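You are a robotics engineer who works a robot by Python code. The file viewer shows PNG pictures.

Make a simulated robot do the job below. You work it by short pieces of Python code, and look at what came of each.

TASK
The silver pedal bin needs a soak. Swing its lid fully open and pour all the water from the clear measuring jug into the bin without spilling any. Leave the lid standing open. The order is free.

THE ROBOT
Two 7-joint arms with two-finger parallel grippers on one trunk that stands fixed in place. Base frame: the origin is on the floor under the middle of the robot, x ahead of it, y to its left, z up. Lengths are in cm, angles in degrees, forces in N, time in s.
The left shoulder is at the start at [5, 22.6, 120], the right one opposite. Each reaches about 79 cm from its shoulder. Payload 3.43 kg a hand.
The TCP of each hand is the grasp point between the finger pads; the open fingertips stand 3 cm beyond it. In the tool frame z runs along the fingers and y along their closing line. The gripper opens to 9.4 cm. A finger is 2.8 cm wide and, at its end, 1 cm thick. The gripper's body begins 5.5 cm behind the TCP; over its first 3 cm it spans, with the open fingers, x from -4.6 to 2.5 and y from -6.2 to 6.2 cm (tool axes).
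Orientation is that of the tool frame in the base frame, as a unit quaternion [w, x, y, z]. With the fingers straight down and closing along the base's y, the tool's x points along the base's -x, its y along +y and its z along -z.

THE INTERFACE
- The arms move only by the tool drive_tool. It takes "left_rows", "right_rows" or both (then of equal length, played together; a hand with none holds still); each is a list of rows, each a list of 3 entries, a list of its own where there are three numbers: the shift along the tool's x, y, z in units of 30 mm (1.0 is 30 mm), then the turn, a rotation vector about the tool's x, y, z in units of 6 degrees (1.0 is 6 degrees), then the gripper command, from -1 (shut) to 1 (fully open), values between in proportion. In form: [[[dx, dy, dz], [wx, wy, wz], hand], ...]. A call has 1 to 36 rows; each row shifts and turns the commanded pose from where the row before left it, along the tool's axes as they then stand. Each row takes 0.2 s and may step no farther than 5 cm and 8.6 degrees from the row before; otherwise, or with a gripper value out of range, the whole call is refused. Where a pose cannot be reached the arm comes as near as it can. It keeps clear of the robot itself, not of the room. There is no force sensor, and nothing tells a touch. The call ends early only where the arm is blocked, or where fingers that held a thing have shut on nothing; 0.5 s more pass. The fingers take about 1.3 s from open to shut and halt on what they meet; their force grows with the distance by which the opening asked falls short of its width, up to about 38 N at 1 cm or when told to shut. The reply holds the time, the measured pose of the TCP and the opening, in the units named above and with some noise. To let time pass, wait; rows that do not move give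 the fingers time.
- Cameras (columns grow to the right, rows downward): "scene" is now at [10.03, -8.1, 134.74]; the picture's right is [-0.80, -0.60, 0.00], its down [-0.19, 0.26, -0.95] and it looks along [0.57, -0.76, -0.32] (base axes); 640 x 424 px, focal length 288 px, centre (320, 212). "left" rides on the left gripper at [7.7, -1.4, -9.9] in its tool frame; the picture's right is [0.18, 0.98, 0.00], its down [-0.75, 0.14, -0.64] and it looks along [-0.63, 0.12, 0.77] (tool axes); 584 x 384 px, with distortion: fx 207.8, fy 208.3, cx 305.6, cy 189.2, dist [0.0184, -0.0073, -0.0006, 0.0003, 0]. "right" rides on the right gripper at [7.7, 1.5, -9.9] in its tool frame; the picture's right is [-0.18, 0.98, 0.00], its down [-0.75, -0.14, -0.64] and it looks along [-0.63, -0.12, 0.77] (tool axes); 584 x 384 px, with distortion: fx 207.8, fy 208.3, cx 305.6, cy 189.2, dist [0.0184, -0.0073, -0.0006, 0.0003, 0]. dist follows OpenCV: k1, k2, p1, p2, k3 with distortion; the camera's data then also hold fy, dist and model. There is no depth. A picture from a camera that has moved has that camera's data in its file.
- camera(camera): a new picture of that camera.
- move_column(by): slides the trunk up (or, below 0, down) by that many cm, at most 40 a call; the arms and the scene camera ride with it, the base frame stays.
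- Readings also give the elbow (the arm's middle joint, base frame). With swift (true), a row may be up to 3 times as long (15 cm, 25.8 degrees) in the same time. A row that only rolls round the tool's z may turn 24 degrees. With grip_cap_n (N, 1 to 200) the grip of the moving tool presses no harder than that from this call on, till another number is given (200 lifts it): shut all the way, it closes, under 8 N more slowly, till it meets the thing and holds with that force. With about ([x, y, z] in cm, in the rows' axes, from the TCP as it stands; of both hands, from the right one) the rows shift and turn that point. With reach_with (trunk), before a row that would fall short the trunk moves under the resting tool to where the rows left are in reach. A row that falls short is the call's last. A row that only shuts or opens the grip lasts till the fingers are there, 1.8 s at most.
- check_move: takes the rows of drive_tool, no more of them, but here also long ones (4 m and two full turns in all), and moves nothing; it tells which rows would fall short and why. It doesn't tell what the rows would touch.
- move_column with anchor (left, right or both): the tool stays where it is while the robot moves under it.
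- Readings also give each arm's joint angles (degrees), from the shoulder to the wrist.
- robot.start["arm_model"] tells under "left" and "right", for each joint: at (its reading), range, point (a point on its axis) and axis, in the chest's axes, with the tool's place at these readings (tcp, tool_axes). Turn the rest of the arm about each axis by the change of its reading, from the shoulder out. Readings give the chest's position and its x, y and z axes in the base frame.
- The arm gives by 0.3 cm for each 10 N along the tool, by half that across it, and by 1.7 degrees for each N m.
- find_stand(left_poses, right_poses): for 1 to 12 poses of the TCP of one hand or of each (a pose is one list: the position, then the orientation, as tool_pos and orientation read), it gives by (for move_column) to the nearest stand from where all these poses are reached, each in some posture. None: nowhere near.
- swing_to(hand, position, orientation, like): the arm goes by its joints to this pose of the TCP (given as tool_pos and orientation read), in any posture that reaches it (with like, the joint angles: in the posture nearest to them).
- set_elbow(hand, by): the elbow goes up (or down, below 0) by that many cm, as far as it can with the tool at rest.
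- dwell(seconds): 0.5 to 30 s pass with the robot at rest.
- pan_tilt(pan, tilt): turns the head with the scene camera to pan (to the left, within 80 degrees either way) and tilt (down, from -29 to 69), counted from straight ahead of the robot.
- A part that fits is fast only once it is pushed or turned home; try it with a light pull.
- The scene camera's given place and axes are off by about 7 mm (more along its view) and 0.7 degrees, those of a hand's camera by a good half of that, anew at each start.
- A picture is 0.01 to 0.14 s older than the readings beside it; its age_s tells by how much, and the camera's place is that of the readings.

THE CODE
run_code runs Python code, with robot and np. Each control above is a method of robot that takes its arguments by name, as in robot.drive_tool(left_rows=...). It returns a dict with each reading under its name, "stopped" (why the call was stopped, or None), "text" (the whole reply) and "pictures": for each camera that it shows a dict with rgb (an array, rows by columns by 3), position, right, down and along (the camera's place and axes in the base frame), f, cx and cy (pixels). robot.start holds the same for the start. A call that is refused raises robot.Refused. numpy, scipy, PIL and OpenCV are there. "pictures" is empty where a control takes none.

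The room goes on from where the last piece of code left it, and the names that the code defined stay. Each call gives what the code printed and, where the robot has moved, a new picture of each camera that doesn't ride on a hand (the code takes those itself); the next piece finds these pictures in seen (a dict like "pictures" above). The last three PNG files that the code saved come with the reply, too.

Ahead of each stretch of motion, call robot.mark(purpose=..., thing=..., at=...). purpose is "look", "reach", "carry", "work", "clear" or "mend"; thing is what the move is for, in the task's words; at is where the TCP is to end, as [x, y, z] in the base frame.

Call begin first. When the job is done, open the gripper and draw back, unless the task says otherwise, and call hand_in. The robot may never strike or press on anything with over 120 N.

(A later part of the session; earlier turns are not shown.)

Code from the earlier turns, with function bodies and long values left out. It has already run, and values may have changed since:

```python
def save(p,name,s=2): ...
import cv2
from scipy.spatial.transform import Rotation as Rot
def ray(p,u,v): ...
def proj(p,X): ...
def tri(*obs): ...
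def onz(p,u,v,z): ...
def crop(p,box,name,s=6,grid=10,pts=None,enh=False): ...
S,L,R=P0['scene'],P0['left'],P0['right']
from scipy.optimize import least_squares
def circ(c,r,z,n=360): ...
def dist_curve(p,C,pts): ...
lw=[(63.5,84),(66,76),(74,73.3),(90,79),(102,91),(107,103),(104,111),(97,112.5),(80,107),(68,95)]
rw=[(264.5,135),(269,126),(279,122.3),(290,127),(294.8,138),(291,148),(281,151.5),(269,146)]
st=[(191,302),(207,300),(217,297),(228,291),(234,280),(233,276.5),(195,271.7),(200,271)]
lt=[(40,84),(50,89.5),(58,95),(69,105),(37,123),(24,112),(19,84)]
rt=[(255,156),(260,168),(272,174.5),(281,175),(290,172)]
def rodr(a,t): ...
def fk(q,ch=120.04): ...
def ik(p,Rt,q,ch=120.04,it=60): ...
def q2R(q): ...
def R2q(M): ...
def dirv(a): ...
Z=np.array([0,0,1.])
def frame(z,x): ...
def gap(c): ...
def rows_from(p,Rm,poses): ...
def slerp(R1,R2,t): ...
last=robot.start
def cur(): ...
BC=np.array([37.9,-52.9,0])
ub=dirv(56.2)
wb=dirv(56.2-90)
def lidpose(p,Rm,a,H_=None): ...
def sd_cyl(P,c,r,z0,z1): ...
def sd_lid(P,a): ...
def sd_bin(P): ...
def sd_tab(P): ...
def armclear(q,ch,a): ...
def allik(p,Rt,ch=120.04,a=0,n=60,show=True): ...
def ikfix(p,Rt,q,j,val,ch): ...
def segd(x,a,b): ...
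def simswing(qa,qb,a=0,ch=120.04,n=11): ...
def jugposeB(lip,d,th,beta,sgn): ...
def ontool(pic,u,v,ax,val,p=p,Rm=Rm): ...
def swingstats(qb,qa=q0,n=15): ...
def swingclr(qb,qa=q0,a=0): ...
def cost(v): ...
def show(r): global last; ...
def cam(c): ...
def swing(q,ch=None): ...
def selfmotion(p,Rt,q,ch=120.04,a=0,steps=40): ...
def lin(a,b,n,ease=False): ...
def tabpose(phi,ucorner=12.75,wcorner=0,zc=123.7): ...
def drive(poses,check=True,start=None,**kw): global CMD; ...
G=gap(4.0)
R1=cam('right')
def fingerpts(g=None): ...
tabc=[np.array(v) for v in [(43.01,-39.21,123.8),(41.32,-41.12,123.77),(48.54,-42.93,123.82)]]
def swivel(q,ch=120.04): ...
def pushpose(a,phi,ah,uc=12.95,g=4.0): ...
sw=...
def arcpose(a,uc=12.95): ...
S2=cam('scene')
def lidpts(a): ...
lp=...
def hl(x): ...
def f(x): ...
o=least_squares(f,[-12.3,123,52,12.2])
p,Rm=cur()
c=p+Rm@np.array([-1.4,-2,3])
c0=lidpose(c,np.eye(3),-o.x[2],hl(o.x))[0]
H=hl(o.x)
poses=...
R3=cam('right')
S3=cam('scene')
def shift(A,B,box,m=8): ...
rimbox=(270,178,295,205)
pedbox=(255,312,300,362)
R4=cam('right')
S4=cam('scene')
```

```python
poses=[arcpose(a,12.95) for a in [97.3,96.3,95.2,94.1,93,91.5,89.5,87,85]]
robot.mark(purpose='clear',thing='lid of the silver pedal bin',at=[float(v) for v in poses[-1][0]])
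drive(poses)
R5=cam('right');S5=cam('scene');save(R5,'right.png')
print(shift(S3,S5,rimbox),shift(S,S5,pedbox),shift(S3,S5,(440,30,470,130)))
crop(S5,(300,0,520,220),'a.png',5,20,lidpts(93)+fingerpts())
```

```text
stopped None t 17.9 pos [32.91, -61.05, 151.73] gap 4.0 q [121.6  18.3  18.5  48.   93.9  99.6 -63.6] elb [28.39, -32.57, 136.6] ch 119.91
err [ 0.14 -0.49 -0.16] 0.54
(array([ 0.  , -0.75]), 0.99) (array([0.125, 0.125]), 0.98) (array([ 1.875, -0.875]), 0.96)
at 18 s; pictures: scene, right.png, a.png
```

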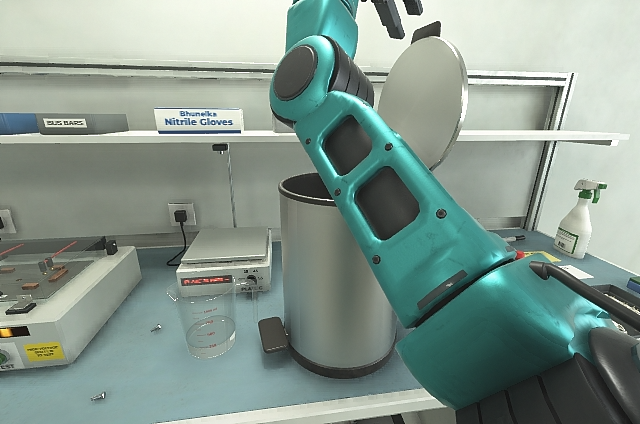

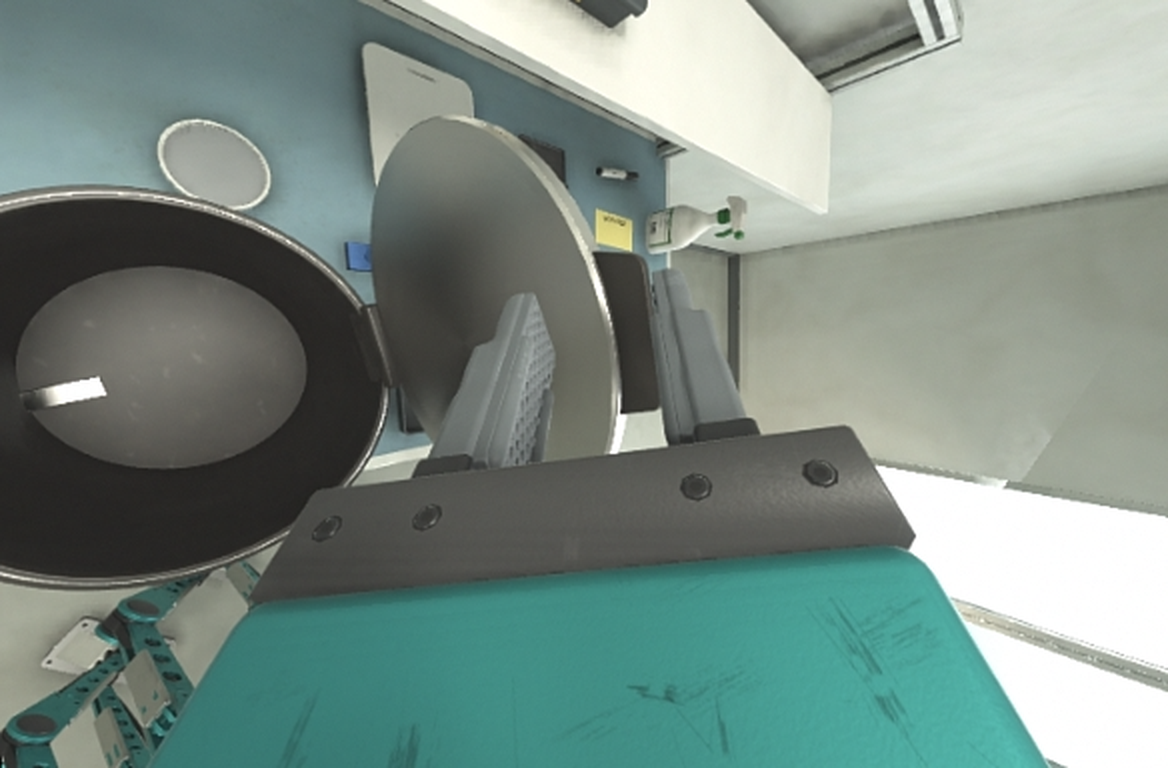

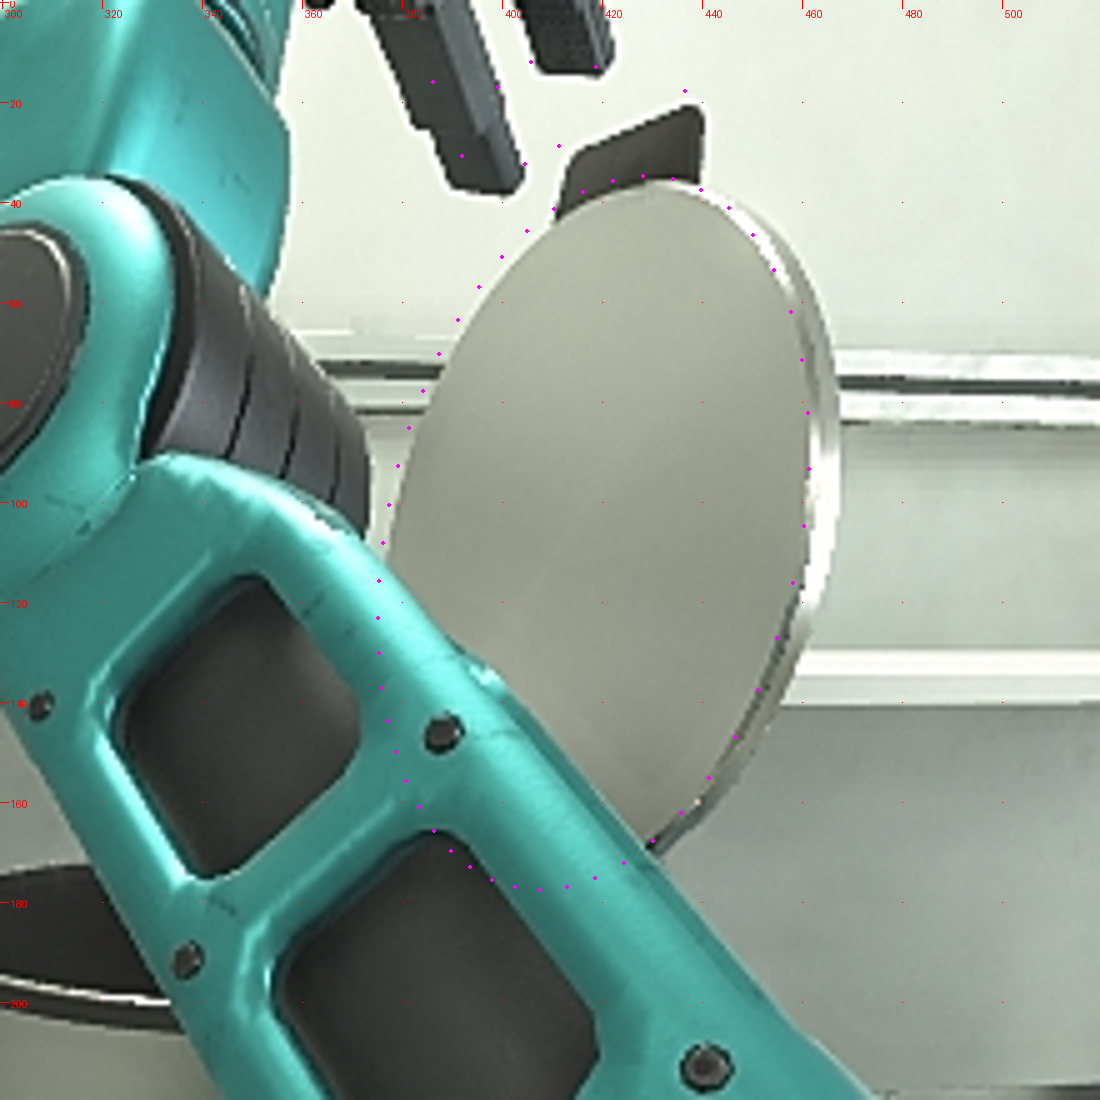

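```python
def adj(p,d):
    A=np.stack([p['right'],p['down'],p['along']],1);B=A@Rot.from_rotvec(np.radians(d[3:])).as_matrix()
    q=dict(p);q['position']=p['position']+A@d[:3];q['right'],q['down'],q['along']=B.T;return q
def fproj(p,X):
    X=np.atleast_2d(X)-p['position'];zc=X@p['along'];x=X@p['right']/zc;y=X@p['down']/zc
    if 'dist' in p:
        k1,k2,p1,p2,_=p['dist'];r2=x*x+y*y;s=1+k1*r2+k2*r2*r2
        x,y=x*s+2*p1*x*y+p2*(r2+2*x*x),y*s+p1*(r2+2*y*y)+2*p2*x*y
    return np.stack([p['cx']+p['f']*x,p['cy']+p.get('fy',p['f'])*y],1)
feat=[[(0,S,98.5,397),(1,L,171,119.3),(2,R,342.3,136)],
[(0,S,156,328),(1,L,130.8,138.8),(2,R,305.2,166.3)],
[(0,S,180.5,281.5),(1,L,93.5,157.3),(2,R,281.5,191)],
[(0,S,231.3,278.2),(1,L,44.5,125.5),(2,R,249,176.3)],
[(0,S,272,333),(1,L,27,36),(2,R,245,104.5)],
[(0,S,344.2,159.8),(2,R,71,149.5)],
[(0,S,286.3,187),(2,R,183.3,145)],
[(0,S5,410.3,43),(2,R5,297,126)],
[(0,S5,440,36.5),(2,R5,310.5,206.5)]]
p5,Rm5=cur()
known=[(2,R5,p5+Rm5@[1.3,-2,3],266,146.3),(2,R5,p5+Rm5@[1.3,2,3],325.7,135.5),(2,R5,p5+Rm5@[-1.3,-2,3],276.7,175),
(0,S5,p5+Rm5@[-1.3,-2,3],404.3,34),(0,S5,p5+Rm5@[-1.3,2,3],419,14.5)]
X0=np.array([tri(*[o[1:] for o in F])[0] for F in feat])
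sig=np.r_[[.5,.5,.8,.5,.5,.5],[.3]*6,[.3]*6]
def f(v):
    D=v[:18].reshape(3,6);X=v[18:].reshape(-1,3);r=[v[:18]/sig]
    for F,x in zip(feat,X):
        for c,p,u,w in F: r.append((fproj(adj(p,D[c]),x)[0]-[u,w])/0.6)
    for c,p,x,u,w in known: r.append((fproj(adj(p,D[c]),x)[0]-[u,w])/1.0)
    return np.concatenate(r)
o=least_squares(f,np.r_[np.zeros(18),X0.ravel()]);D=o.x[:18].reshape(3,6);print(D.round(2));print(o.x[18:].reshape(-1,3).round(2));print(o.fun[18:].round(1))
Sa,La,Ra,R1a=adj(S,D[0]),adj(L,D[1]),adj(R,D[2]),adj(R1,D[2])
def g(x): return np.r_[dist_curve(Sa,circ(x[:2],x[2],x[3]),sw),dist_curve(La,circ(x[:2],x[2],x[3]),lw),dist_curve(Ra,circ(x[:2],x[2],x[3]),rw),
   dist_curve(Sa,circ(x[:2],x[4],x[5]),st),dist_curve(La,circ(x[:2],x[4],x[5]),lt),dist_curve(Ra,circ(x[:2],x[4],x[5]),rt)]
sw=[(185.5,336),(190,345),(200,347.7),(220,343),(230,336),(235,326),(230,318),(218,314.8),(200,319),(190,327)]
o=least_squares(g,[57.8,-33.9,5,91.7,5.8,102.8]);print(o.x,o.fun.round(1))
print('handle bottom',tri((Sa,255,321),(La,42,66),(Ra,253,124)))
print('handle corner',tri((Sa,254,282),(La,1,75),(Ra,245,141)))
print('spout',tri((Sa,166,291),(La,81,131),(Ra,299,166)))
crop(R1,(0,40,100,190),'a.png',7,10,enh=True)
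```

```text
[[-0.31  0.23 -0.52 -0.01  0.15 -0.35]
 [-0.02 -0.01  0.05  0.02  0.05 -0.04]
 [ 0.42 -0.15  0.04 -0.13  0.15  0.13]]
[[ 62.27 -14.45  88.42]
 [ 71.33 -28.34  88.74]
 [ 77.11 -38.07  93.69]
 [ 68.43 -47.27  93.53]
 [ 45.98 -40.12  92.55]
 [ 37.96 -52.6  126.92]
 [ 41.36 -40.66 123.6 ]
 [ 33.16 -67.02 147.55]
 [ 26.59 -63.12 147.09]]
[-0.1 -0.1  0.1 -0.1 -0.3 -0.  -0.1  0.1 -0.  -0.2 -0.1  0.2  0.2  0.4 -0.2 -0.3  0.5  0.7  0.4 -0.4  0.2  0.2  0.3 -0.4  0.3 -0.  -0.1  0.2  0.4
 -0.1 -0.4  0.2 -0.2 -0.  -0.4  0.1 -0.3 -0.1 -0.6  0.3  0.3  0.1  0.  -0.  -0.  -0.   1.  -0.8 -1.3  0.1  0.4  0.4  0.8 -0.6  0.4 -0.1]
[ 57.89745871 -33.68982306   4.88013311  91.39951421   5.78122798 102.63568458] [0.3 0.3 0.4 0.5 0.1 0.5 0.2 0.4 0.5 0.1 0.3 0.  0.7 0.9 0.3 0.1 0.3 0.  0.5 0.  0.3 0.2 0.6 0.  1.  0.7 0.7 0.9 0.2 0.3 0.  0.4 0.2 0.2 0.7 0.1 0.6
 0.1 0.2 0.5 0.1 0.1 1.1 0.4 0.4 0.2 0.2 0.2]
handle bottom (array([ 51.84, -40.29,  92.35]), [array([-1.4,  0.5]), array([-0.6, -1.5]), array([-0.7,  0.8])])
handle corner (array([ 52.21, -40.97, 101.39]), [array([-2. ,  1.2]), array([-1.2, -0.4]), array([-1.3, -0.1])])
spout (array([ 62.03, -28.29, 102.48]), [array([ 0.4, -0.8]), array([ 0.7, -1.1]), array([0.2, 0.7])])
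at 18 s; pictures: a.png
```

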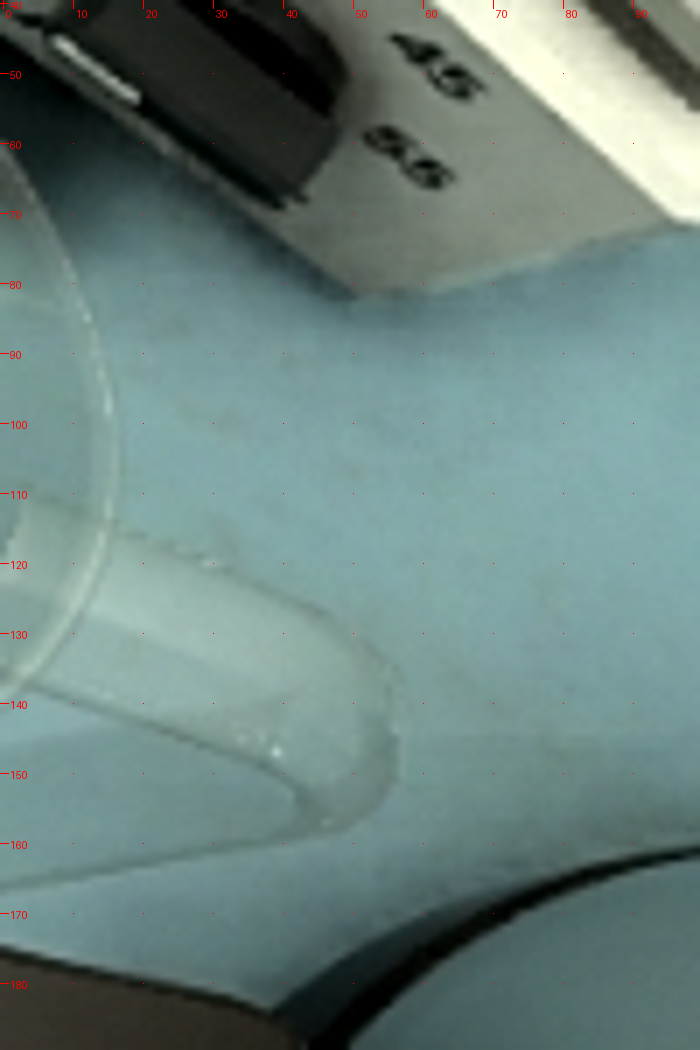

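```python
from scipy.interpolate import CubicSpline,PchipInterpolator
from scipy.spatial.transform import RotationSpline
H=H+np.array([0,0.4,0]);BC=np.array([37.9,-52.5,0]);JC=np.array([57.9,-33.7,0]);uj=dirv(50.7);wj=dirv(50.7-90);TZ=88.2;LA=94
def path(wps,vmax=3.2,wmax=6.5,ramp=0.25,n=None):
    P=np.array([w[0] for w in wps]);Rs=Rot.from_matrix([w[1] for w in wps]);Gs=[w[2] for w in wps]
    d=np.maximum(np.linalg.norm(np.diff(P,axis=0),axis=1)/vmax,np.degrees((Rs[:-1].inv()*Rs[1:]).magnitude())/wmax);T=np.r_[0,np.cumsum(d)]
    n=n or int(np.ceil(T[-1]/(1-ramp*0.75)))
    m=(np.arange(n)+.5)/n;v=np.minimum(1,0.25+0.75*np.minimum(m,1-m)/ramp);ts=np.cumsum(v)/v.sum()*T[-1]
    sp=PchipInterpolator(T,P);rs=RotationSpline(T,Rs)
    return [(sp(t),rs(t).as_matrix(),float(np.interp(t,T,Gs))) for t in ts]
def box(xs,ys,zs): return np.array([[x,y,z] for x in xs for y in ys for z in zs],float)
def handpts(g): return np.r_[box([-1.4,1.4],[-g/2-1,g/2+1],[3]),box([-1.4,1.4],[-g/2-1.7,g/2+1.7],[1,-2,-5]),box([-2.5,0,2.5],[-4.7,0,4.7],[-5.5,-8,-11]),box([-4.6],[-2,2],[-5.5,-10]),box([10],[-1,4],[-9,-13])]
def clear(poses,q=None,jug=True,every=2,held=None):
    q=np.array(last['right_joint angles']) if q is None else q
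    for i,(pp,RR,g) in enumerate(poses):
        q,e=ik(pp,RR,q);P=pp+handpts((g+1)*4.7)@RR.T
        if i%every==0 or i==len(poses)-1:
            s='' if held is None else np.round([f(pp+held@RR.T).min() for f in (sd_bin,lambda P:sd_lid(P,LA))],1)
            print(i,pp.round(1),q.round(),round(e,2),'sw',round(swivel(q)),'arm',armclear(q,120,LA).round(1),'hand',np.round([sd_bin(P).min(),sd_lid(P,LA).min(),sd_cyl(P,JC,5.8,TZ,102.7).min()],1),s)
    return q
BETA=15
def graspose(hx,hy,zc=97.8,back=0.8):
    b=np.radians(BETA);zz=wj*np.cos(b)-Z*np.sin(b);return np.array([hx,hy,zc])-back*zz,frame(zz,Z)
pgj,Rgj=graspose(52.0,-40.8);G2=gap(3.2)
p,Rm=cur()
wps=[(p,Rm,G),(np.array([43,-45,145.]),slerp(Rm,Rgj,0.28),G),(np.array([47,-32.5,124.]),slerp(Rm,Rgj,0.7),G2),(pgj-9.5*Rgj[:,2]+1.5*uj+6*Z,slerp(Rm,Rgj,0.96),G2),(pgj-6*Rgj[:,2],Rgj,G2)]
poses=path(wps);print(len(poses));clear(poses)
print(robot.check_move(right_rows=rows_from(p,Rm,poses+[(pgj,Rgj,G2)]))['text'])
```

```text
28
0 [ 33.5 -60.2 151.6] [121.  17.  19.  49.  94. 100. -63.] 0.0 sw -40 arm [10.9 10.2 36.7] hand [24.2  4.3 53.7] 
2 [ 35.4 -57.6 151.1] [118.  14.  19.  52.  95. 102. -60.] 0.0 sw -38 arm [11.  12.4 36.7] hand [23.7  5.2 51.6] 
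4 [ 37.9 -53.9 150. ] [115.   9.  19.  57.  95. 104. -57.] 0.0 sw -34 arm [11.3 15.6 36.4] hand [22.5  8.5 48.5] 
6 [ 40.7 -49.5 147.9] [109.   3.  20.  64.  96. 106. -53.] 0.0 sw -30 arm [12.1 19.5 35.9] hand [20.5 13.5 44.4] 
8 [ 42.9 -45.3 145.2] [103.  -3.  20.  74.  98. 107. -48.] 0.0 sw -27 arm [13.8 23.2 34.7] hand [17.9 18.1 40.2] 
10 [ 44.4 -41.2 141.4] [ 95. -10.  19.  85.  99. 107. -44.] 0.0 sw -25 arm [16.3 26.5 31.9] hand [14.4 22.2 35.6] 
12 [ 45.7 -37.1 136.3] [ 84. -17.  17.  97. 101. 105. -38.] 0.0 sw -24 arm [16.4 29.7 27.7] hand [11.1 26.1 30.1] 
14 [ 46.6 -33.9 130.3] [ 71. -23.  14. 108. 104. 100. -30.] 0.0 sw -24 arm [13.4 31.8 24.3] hand [ 7.3 29.1 24.3] 
16 [ 47.  -32.5 124.4] [ 55. -23.   8. 118. 113.  97. -21.] 0.0 sw -22 arm [10.9 32.1 20.8] hand [ 6.2 30.3 18.6] 
18 [ 46.6 -32.6 118.4] [ 40. -23.   7. 127. 121.  88. -12.] 0.0 sw -23 arm [ 9.5 31.5 20.3] hand [ 6.1 30.5 13.1] 
20 [ 45.7 -32.9 112. ] [ 22. -23.   7. 133. 130.  75.  -2.] 0.0 sw -24 arm [ 8.8 31.7 20.5] hand [ 5.5 30.4  7.5] 
22 [ 45.3 -33.3 106.6] [ 10. -22.   8. 133. 135.  63.   7.] 0.0 sw -24 arm [ 8.2 32.9 16.6] hand [ 4.9 30.3  3.7] 
24 [ 45.8 -34.6 102.8] [  5. -19.  11. 129. 139.  55.  12.] 0.0 sw -22 arm [ 6.9 33.4 12.6] hand [ 3.9 30.2  2.3] 
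26 [ 46.6 -36.1 100.4] [  4. -17.  14. 125. 141.  50.  15.] 0.0 sw -20 arm [ 5.4 33.4 10. ] hand [ 3.  29.9  1.7] 
27 [ 46.9 -36.6  99.6] [  4. -16.  15. 123. 142.  48.  16.] 0.0 sw -19 arm [ 4.9 33.4  9.1] hand [ 2.7 29.9  1.6] 
every row is in reach
at 18 s; pictures: scene
```

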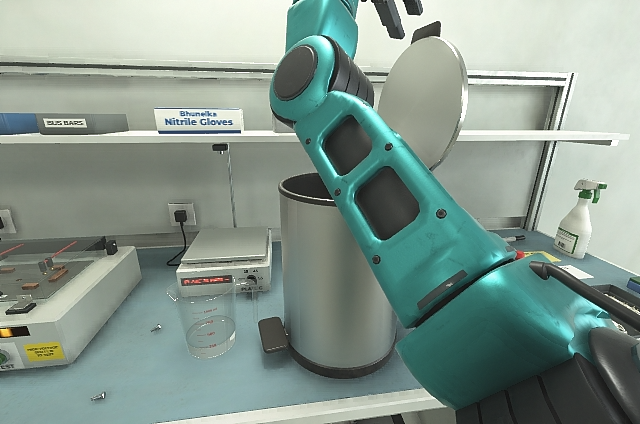

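```python
robot.mark(purpose='reach',thing='clear measuring jug',at=[float(v) for v in pgj])
drive(poses)
R6=adj(cam('right'),D[2]);S6=adj(cam('scene'),D[0]);save(R6,'right.png')
def handlepts(hx,hy): return [np.array([hx,hy,z])+a*0.5*uj+b*1.0*wj for z in (92.2,95,98,100.5) for a in (-1,1) for b in (-1,1)]
crop(R6,(200,40,400,240),'a.png',5,20,handlepts(52,-40.8)+list(circ(JC,5.8,102.63,60))+fingerpts(),enh=True)
```

```text
stopped None t 23.9 pos [46.58, -36.4, 99.54] gap 3.08 q [  0.2   0.7   4.3 124.1 140.7  60.   33.8] elb [7.07, -22.77, 89.28] ch 119.95
err [-0.34  0.24 -0.02] 0.52
at 24 s; pictures: scene, right.png, a.png
```

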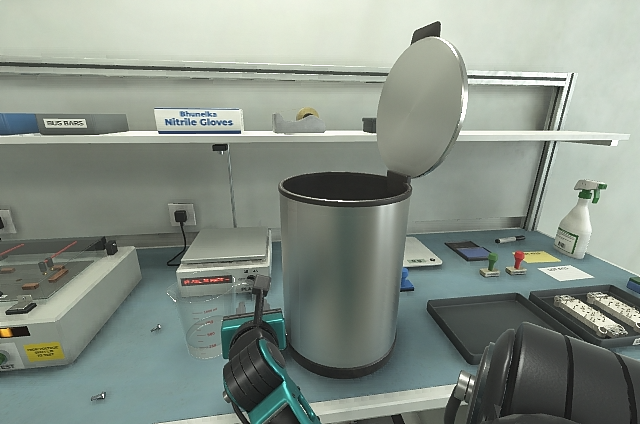

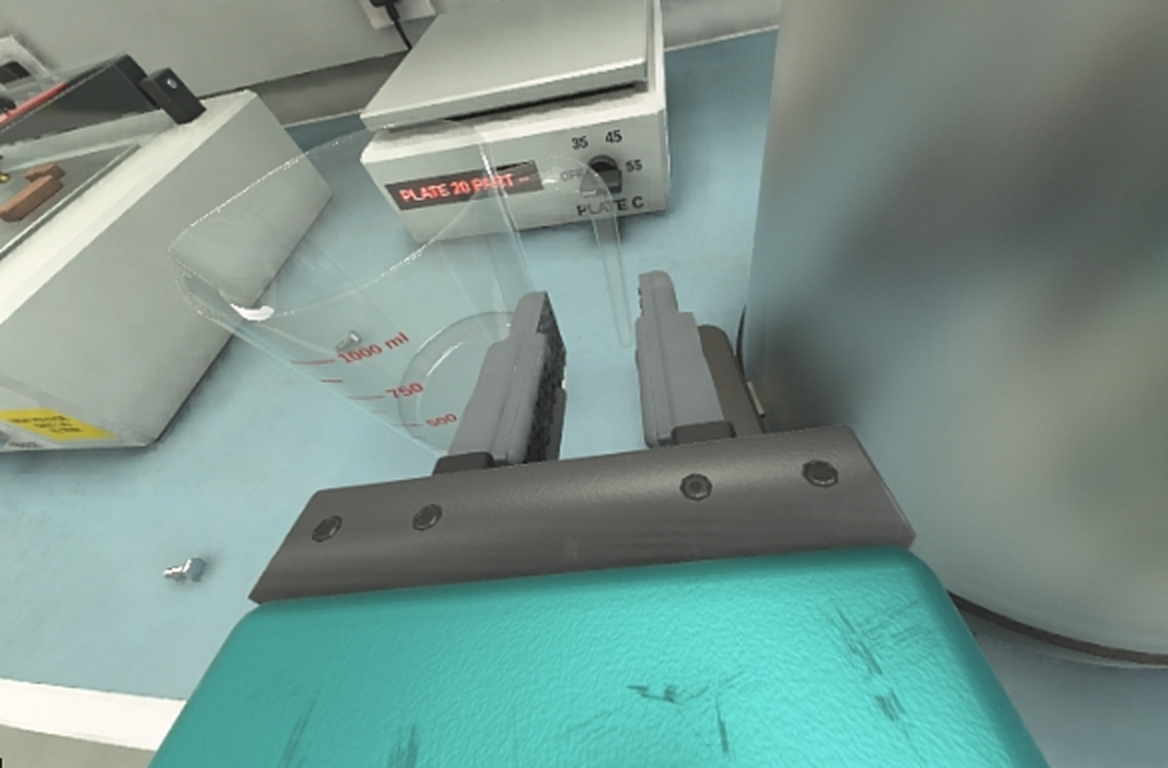

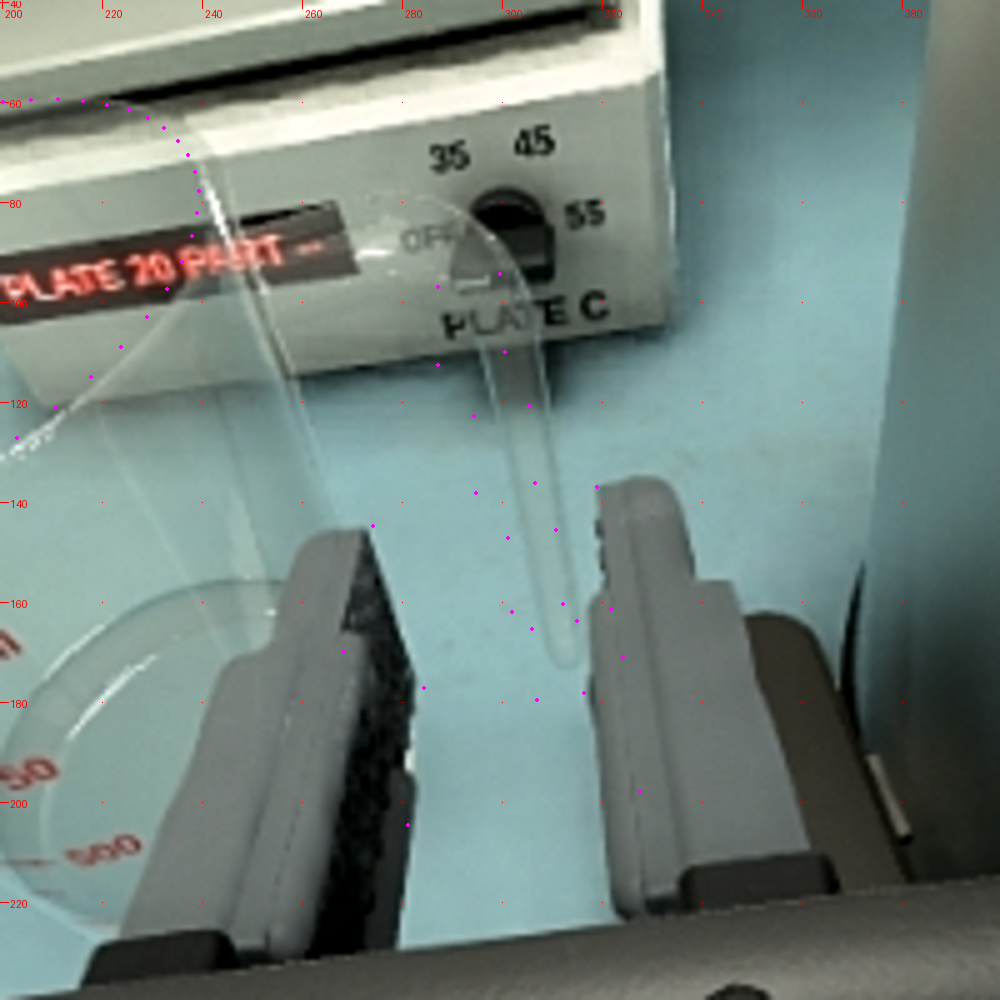

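```python
obs=[(R6,302.5,115),(R6,307,140),(R6,312,168),(R1a,0,156.3),(R1a,30,151),(Sa,254.6,300),(Sa,255,318),(La,20,70.5),(La,38,66.5)]
def f(x):
    C=np.array([[x[0],x[1],z] for z in np.linspace(88,106,19)])
    return np.array([dist_curve(p,C,[(u,v)])[0] for p,u,v in obs])
o=least_squares(f,[51.9,-41.1]);print(o.x,o.fun.round(1));hx,hy=o.x
v=JC[:2]-o.x;print(np.linalg.norm(v),np.degrees(np.arctan2(v[1],v[0])))
def onplane(p,u,v,P0,n): d=ray(p,u,v);return p['position']+d*((P0-p['position'])@n)/(d@n)
Hd=np.array([hx,hy,0])
for nm,u,v,off in [('bottom',312.5,173,0),('top far',275,78,0.9),('under near',275,103,-0.9),('spout',84,126,0),('in',301.5,140,0),('out',312,140,0)]:
    X=onplane(R6,u,v,Hd+off*wj,wj);print(nm,X.round(2),((X-JC)@uj).round(2))
print(tri((Sa,166,291),(La,81,131),(Ra,299,166),(R6,84.5,125)))
crop(R6,(230,60,330,150),'a.png',10,10,enh=True)
crop(R6,(70,45,270,185),'b.png',6,20,circ(JC,5.8,102.63,60),enh=True)
pgj,Rgj=graspose(hx,hy,97.6)
poses=lin((*cur(),G2),(pgj,Rgj,G2),6,True);_=clear(poses,every=1)
```

```text
[ 52.52399339 -41.55860951] [1.4 0.1 1.4 0.  0.1 0.  1.  0.  0. ]
9.521511985736845 55.624307374931284
bottom [ 52.68 -41.37  90.81] -9.24
top far [ 54.11 -41.05 101.71] -8.09
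under near [ 52.85 -39.73 100.81] -7.87
spout [ 63.93 -27.62 101.55] 8.53
in [ 52.85 -41.17  96.01] -8.98
out [ 52.22 -41.93  95.78] -9.97
(array([ 62.03, -28.27, 102.4 ]), [array([ 0.3, -0.4]), array([ 1.1, -1.2]), array([0.3, 0.5]), array([-0.6, -2.8])])
0 [ 47.2 -37.   99.3] [  1.   1.   5. 123. 142.  59.  34.] 0.0 sw 2 arm [ 4.6 33.4  9. ] hand [ 2.6 29.8  1.5] 
1 [ 48.2 -37.8  99. ] [  2.   2.   6. 120. 143.  58.  34.] 0.0 sw 2 arm [ 3.9 33.4  8.7] hand [ 2.4 29.6  1.1] 
2 [ 49.3 -38.7  98.7] [  4.   3.   7. 117. 144.  57.  35.] 0.0 sw 3 arm [ 3.2 33.4  8.3] hand [ 1.8 29.5  0.7] 
3 [ 50.3 -39.7  98.3] [  6.   5.   8. 114. 144.  56.  35.] 0.0 sw 4 arm [ 2.6 33.4  7.9] hand [ 1.4 29.4  0.4] 
4 [ 51.3 -40.5  98. ] [  7.   5.   8. 112. 145.  54.  35.] 0.0 sw 5 arm [ 2.1 33.4  7.6] hand [ 1.1 29.3  0.4] 
5 [ 51.9 -41.1  97.8] [  8.   6.   9. 110. 145.  54.  36.] 0.0 sw 5 arm [ 1.8 33.4  7.4] hand [ 1.  29.3  0.4]
at 24 s; pictures: a.png, b.png
```

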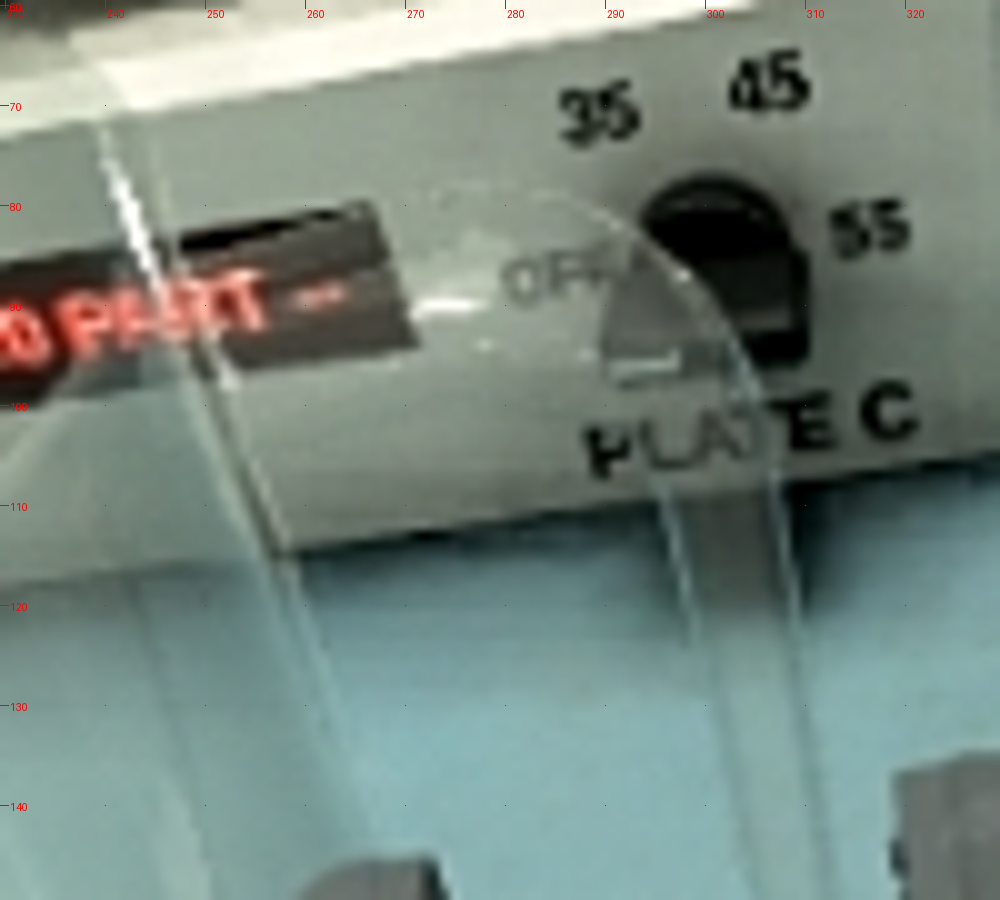

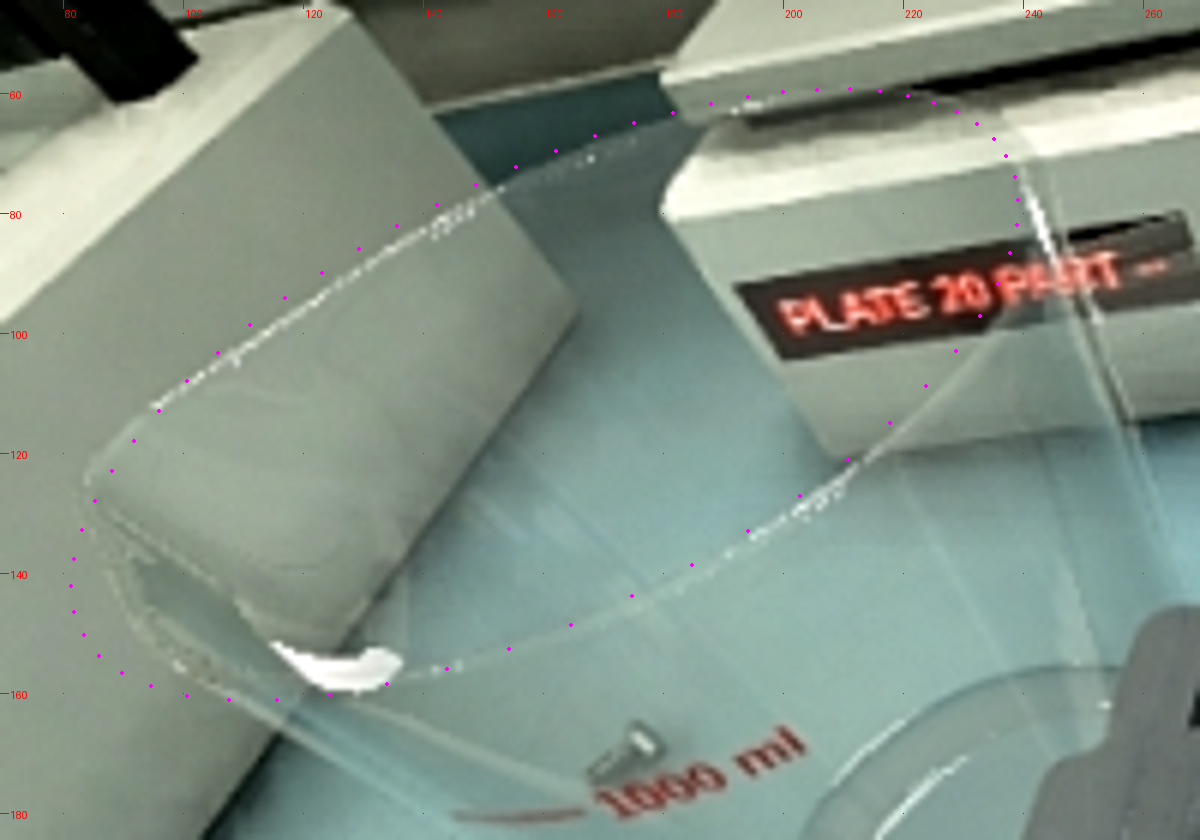

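```python
for u,v in [(10,113.5),(30,120),(10,139.5),(30,146),(56.5,143)]:
    X=onz(R1a,u,v,101.2)-JC;print((u,v),round(X@uj,2),round(X@wj,2))
for u,v in [(0,59),(12,83),(16,105),(12,122),(2,137)]:
    X=onz(R1a,u,v,102.6)-JC;print('rim',(u,v),round(X@uj,2),round(X@wj,2),np.linalg.norm(X[:2]).round(2))
for p_,u,v in obs+[(Ra,253.3,126),(Ra,247,136),(R1a,0,166.5),(R1a,0,146)]:
    X=onplane(p_,u,v,JC-9.45*uj,uj)-JC;print((u,v),round(X@wj,2),round(X[2],1))
for u,v in [(250,141.3),(249,147.8),(257,143.7),(255,150.3)]:
    X=onz(Ra,u,v,101.2)-JC;print((u,v),round(X@uj,2),round(X@wj,2))
```

```text
(10, 113.5) -6.49 1.98
(30, 120) -7.64 2.23
(10, 139.5) -7.08 -0.09
(30, 146) -8.24 0.02
(56.5, 143) -9.73 1.26
rim (0, 59) -4.28 4.93 6.52
rim (12, 83) -5.33 3.62 6.45
rim (16, 105) -6.01 2.06 6.35
rim (12, 122) -6.2 0.6 6.22
rim (2, 137) -6.07 -0.82 6.12
(302.5, 115) 2.43 97.6
(307, 140) 1.25 95.5
(312, 168) -0.28 93.0
(0, 156.3) 0.79 95.4
(30, 151) 0.67 98.9
(254.6, 300) 4.13 94.5
(255, 318) -11.26 101.6
(20, 70.5) 0.75 96.7
(38, 66.5) 0.76 92.3
(253.3, 126) 22.36 47.1
(247, 136) 8.57 83.6
(0, 166.5) -0.4 96.0
(0, 146) 2.05 94.7
(250, 141.3) -7.77 -0.36
(249, 147.8) -7.38 1.58
(257, 143.7) -5.93 -0.58
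(255, 150.3) -5.72 1.54
at 24 s; pictures: none, as the robot has not moved
```

```python
AZ=52.3;uj=dirv(AZ);wj=dirv(AZ-90)
hx,hy=(JC-9.45*dirv(53.3))[:2];print(hx,hy)
pgj,Rgj=graspose(hx,hy,97.7,1.0)
poses=lin((*cur(),G2),(pgj,Rgj,G2),7,True);_=clear(poses,every=3)
robot.mark(purpose='reach',thing='clear measuring jug',at=[float(v) for v in pgj])
drive(poses)
R7=adj(cam('right'),D[2]);S7=adj(cam('scene'),D[0]);L7=adj(cam('left'),D[1]);save(R7,'right.png')
crop(L7,(0,0,150,150),'a.png',7,10,fingerpts())
```

```text
52.25244236108132 -41.27677983810348
0 [ 47.1 -36.8  99.4] [  1.   1.   5. 123. 142.  59.  34.] 0.0 sw 2 arm [ 4.7 33.4  9. ] hand [ 2.6 29.8  1.6] 
3 [ 49.5 -38.9  98.6] [  4.   4.   7. 117. 145.  56.  34.] 0.0 sw 4 arm [ 2.9 33.4  8.2] hand [ 1.6 29.4  0.6] 
6 [ 51.5 -40.7  98. ] [  7.   7.   8. 112. 147.  54.  35.] 0.0 sw 6 arm [ 1.8 33.4  7.6] hand [ 0.9 29.2  0.4] 
stopped None t 25.7 pos [51.55, -40.81, 97.82] gap 3.08 q [  6.6   6.5   8.7 111.3 147.   52.8  35. ] elb [10.7, -26.26, 90.17] ch 119.95
err [ 0.06 -0.12 -0.14] 0.47
at 26 s; pictures: scene, right.png, a.png
```

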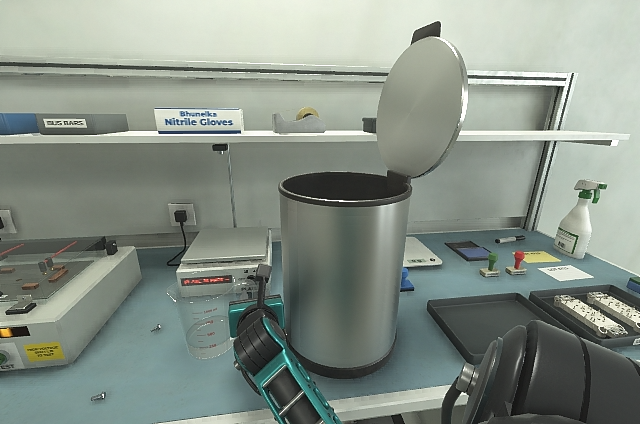

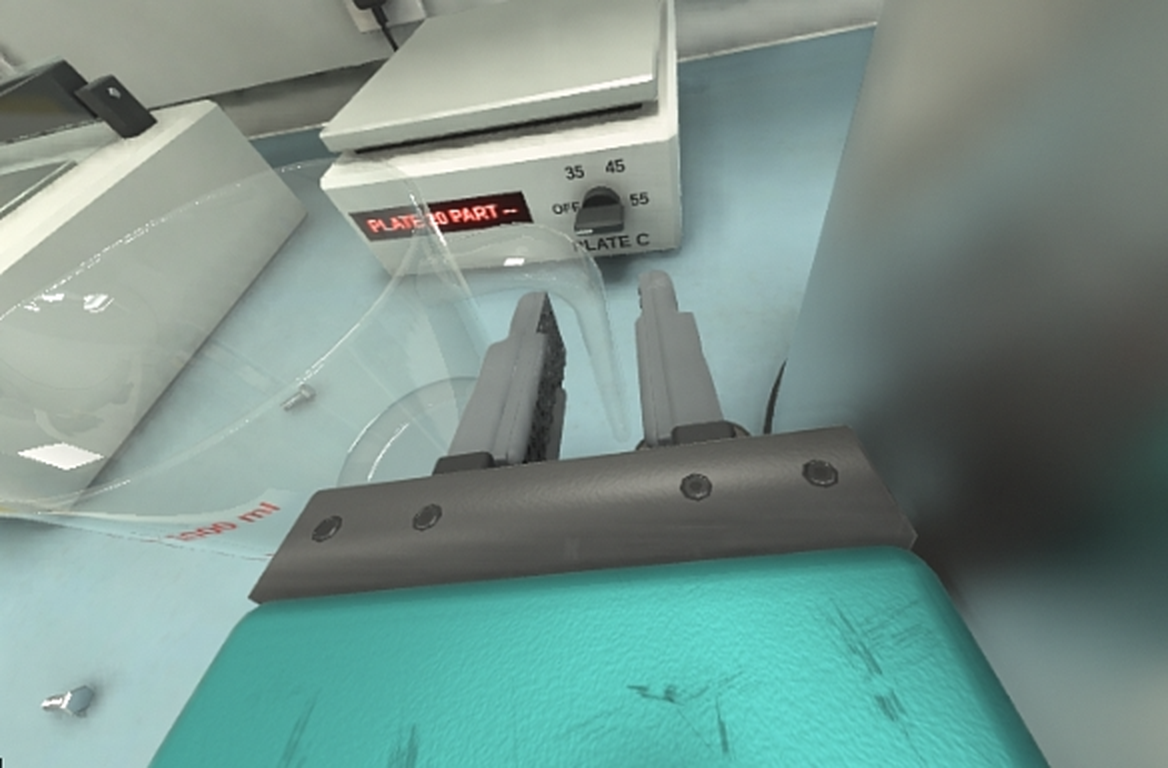

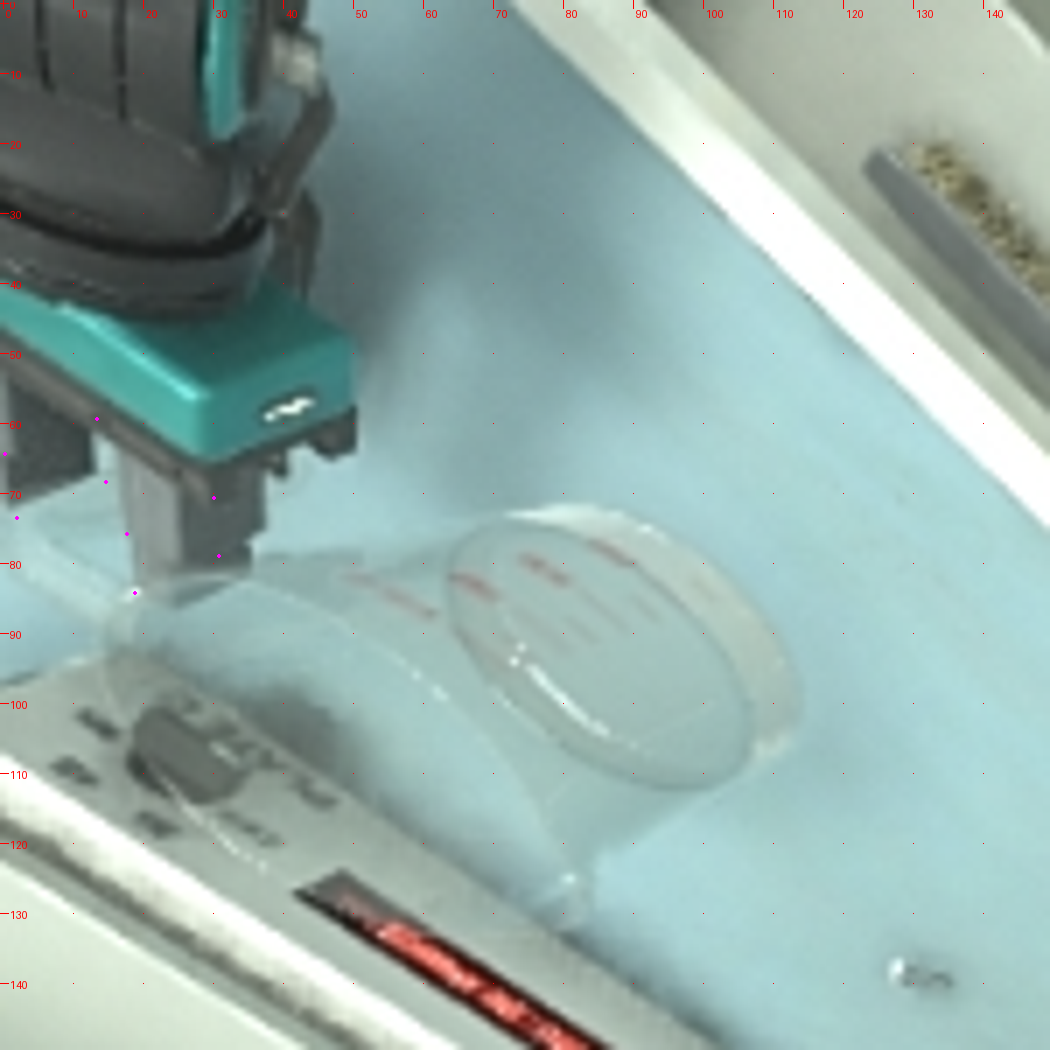

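```python
p,Rm=cur()
X,e=tri((R6,312.5,173),(R7,310.5,220.5));print(X,e,Rm.T@(X-p),(X-p)@wj,(X-p)@uj)
crop(R7,(190,95,350,235),'a.png',7,10,handlepts(hx,hy)+[np.array([hx,hy,101.2])+a*uj+b*wj for a in (1.5,2.5) for b in (-1.05,1.05)],enh=True)
print(shift(L,L7,(60,68,116,116)))
```

```text
[ 52.34 -41.13  91.33] [array([-0.2, -0. ]), array([0.3, 0.1])] [-6.07368457 -0.23748032  2.4291066 ] 0.8207552439037882 0.2299148311972135
(array([0.125, 0.   ]), 0.9)
at 26 s; pictures: a.png
```

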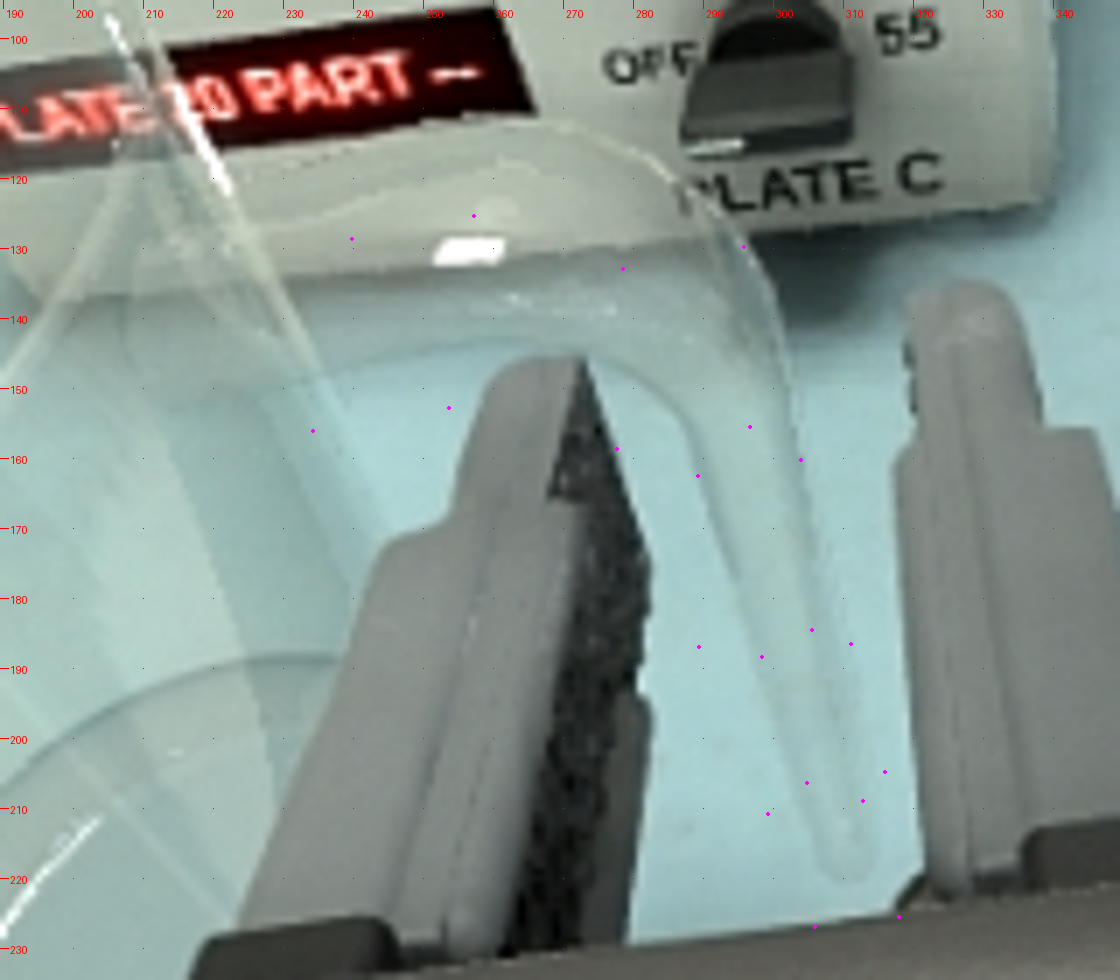

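```python
p,Rm=cur();pG=p+0.15*uj;RG=Rm.copy()
robot.mark(purpose='reach',thing='clear measuring jug',at=[float(v) for v in pG])
r=robot.drive_tool(right_rows=[[[0,0,0],[0,0,0],-1],[[0,0,0],[0,0,0],-1]]);show(r)
pG,RG=cur()
R8=adj(cam('right'),D[2]);L8=adj(cam('left'),D[1]);save(R8,'a.png');print(shift(L,L8,(60,68,116,116)))
if 0.4<last['right_finger_gap']<1.6:
    up=(pG+9*Z+1.8*uj,RG,-1)
    robot.mark(purpose='carry',thing='clear measuring jug',at=[float(v) for v in up[0]])
    drive(path([(pG,RG,-1),(pG+2*Z+0.2*uj,RG,-1),up],vmax=1.5,ramp=0.4))
    R9=adj(cam('right'),D[2]);L9=adj(cam('left'),D[1]);S9=adj(cam('scene'),D[0]);save(R9,'b.png');crop(S9,(130,190,330,380),'c.png',5,20)
```

```text
stopped None t 26.6 pos [51.52, -40.67, 98.03] gap 1.01 q [  6.6   6.5   8.7 111.5 147.4  52.6  35.1] elb [10.7, -26.26, 90.17] ch 119.95
(array([0.75, 0.75]), 0.92)
stopped None t 28.7 pos [52.87, -39.35, 106.94] gap 1.0 q [ 18.6   8.    5.6 116.8 150.7  68.7  25.9] elb [16.33, -27.02, 92.28] ch 119.95
err [ 0.25 -0.1  -0.09] 1.11
at 29 s; pictures: scene, a.png, b.png, c.png
```

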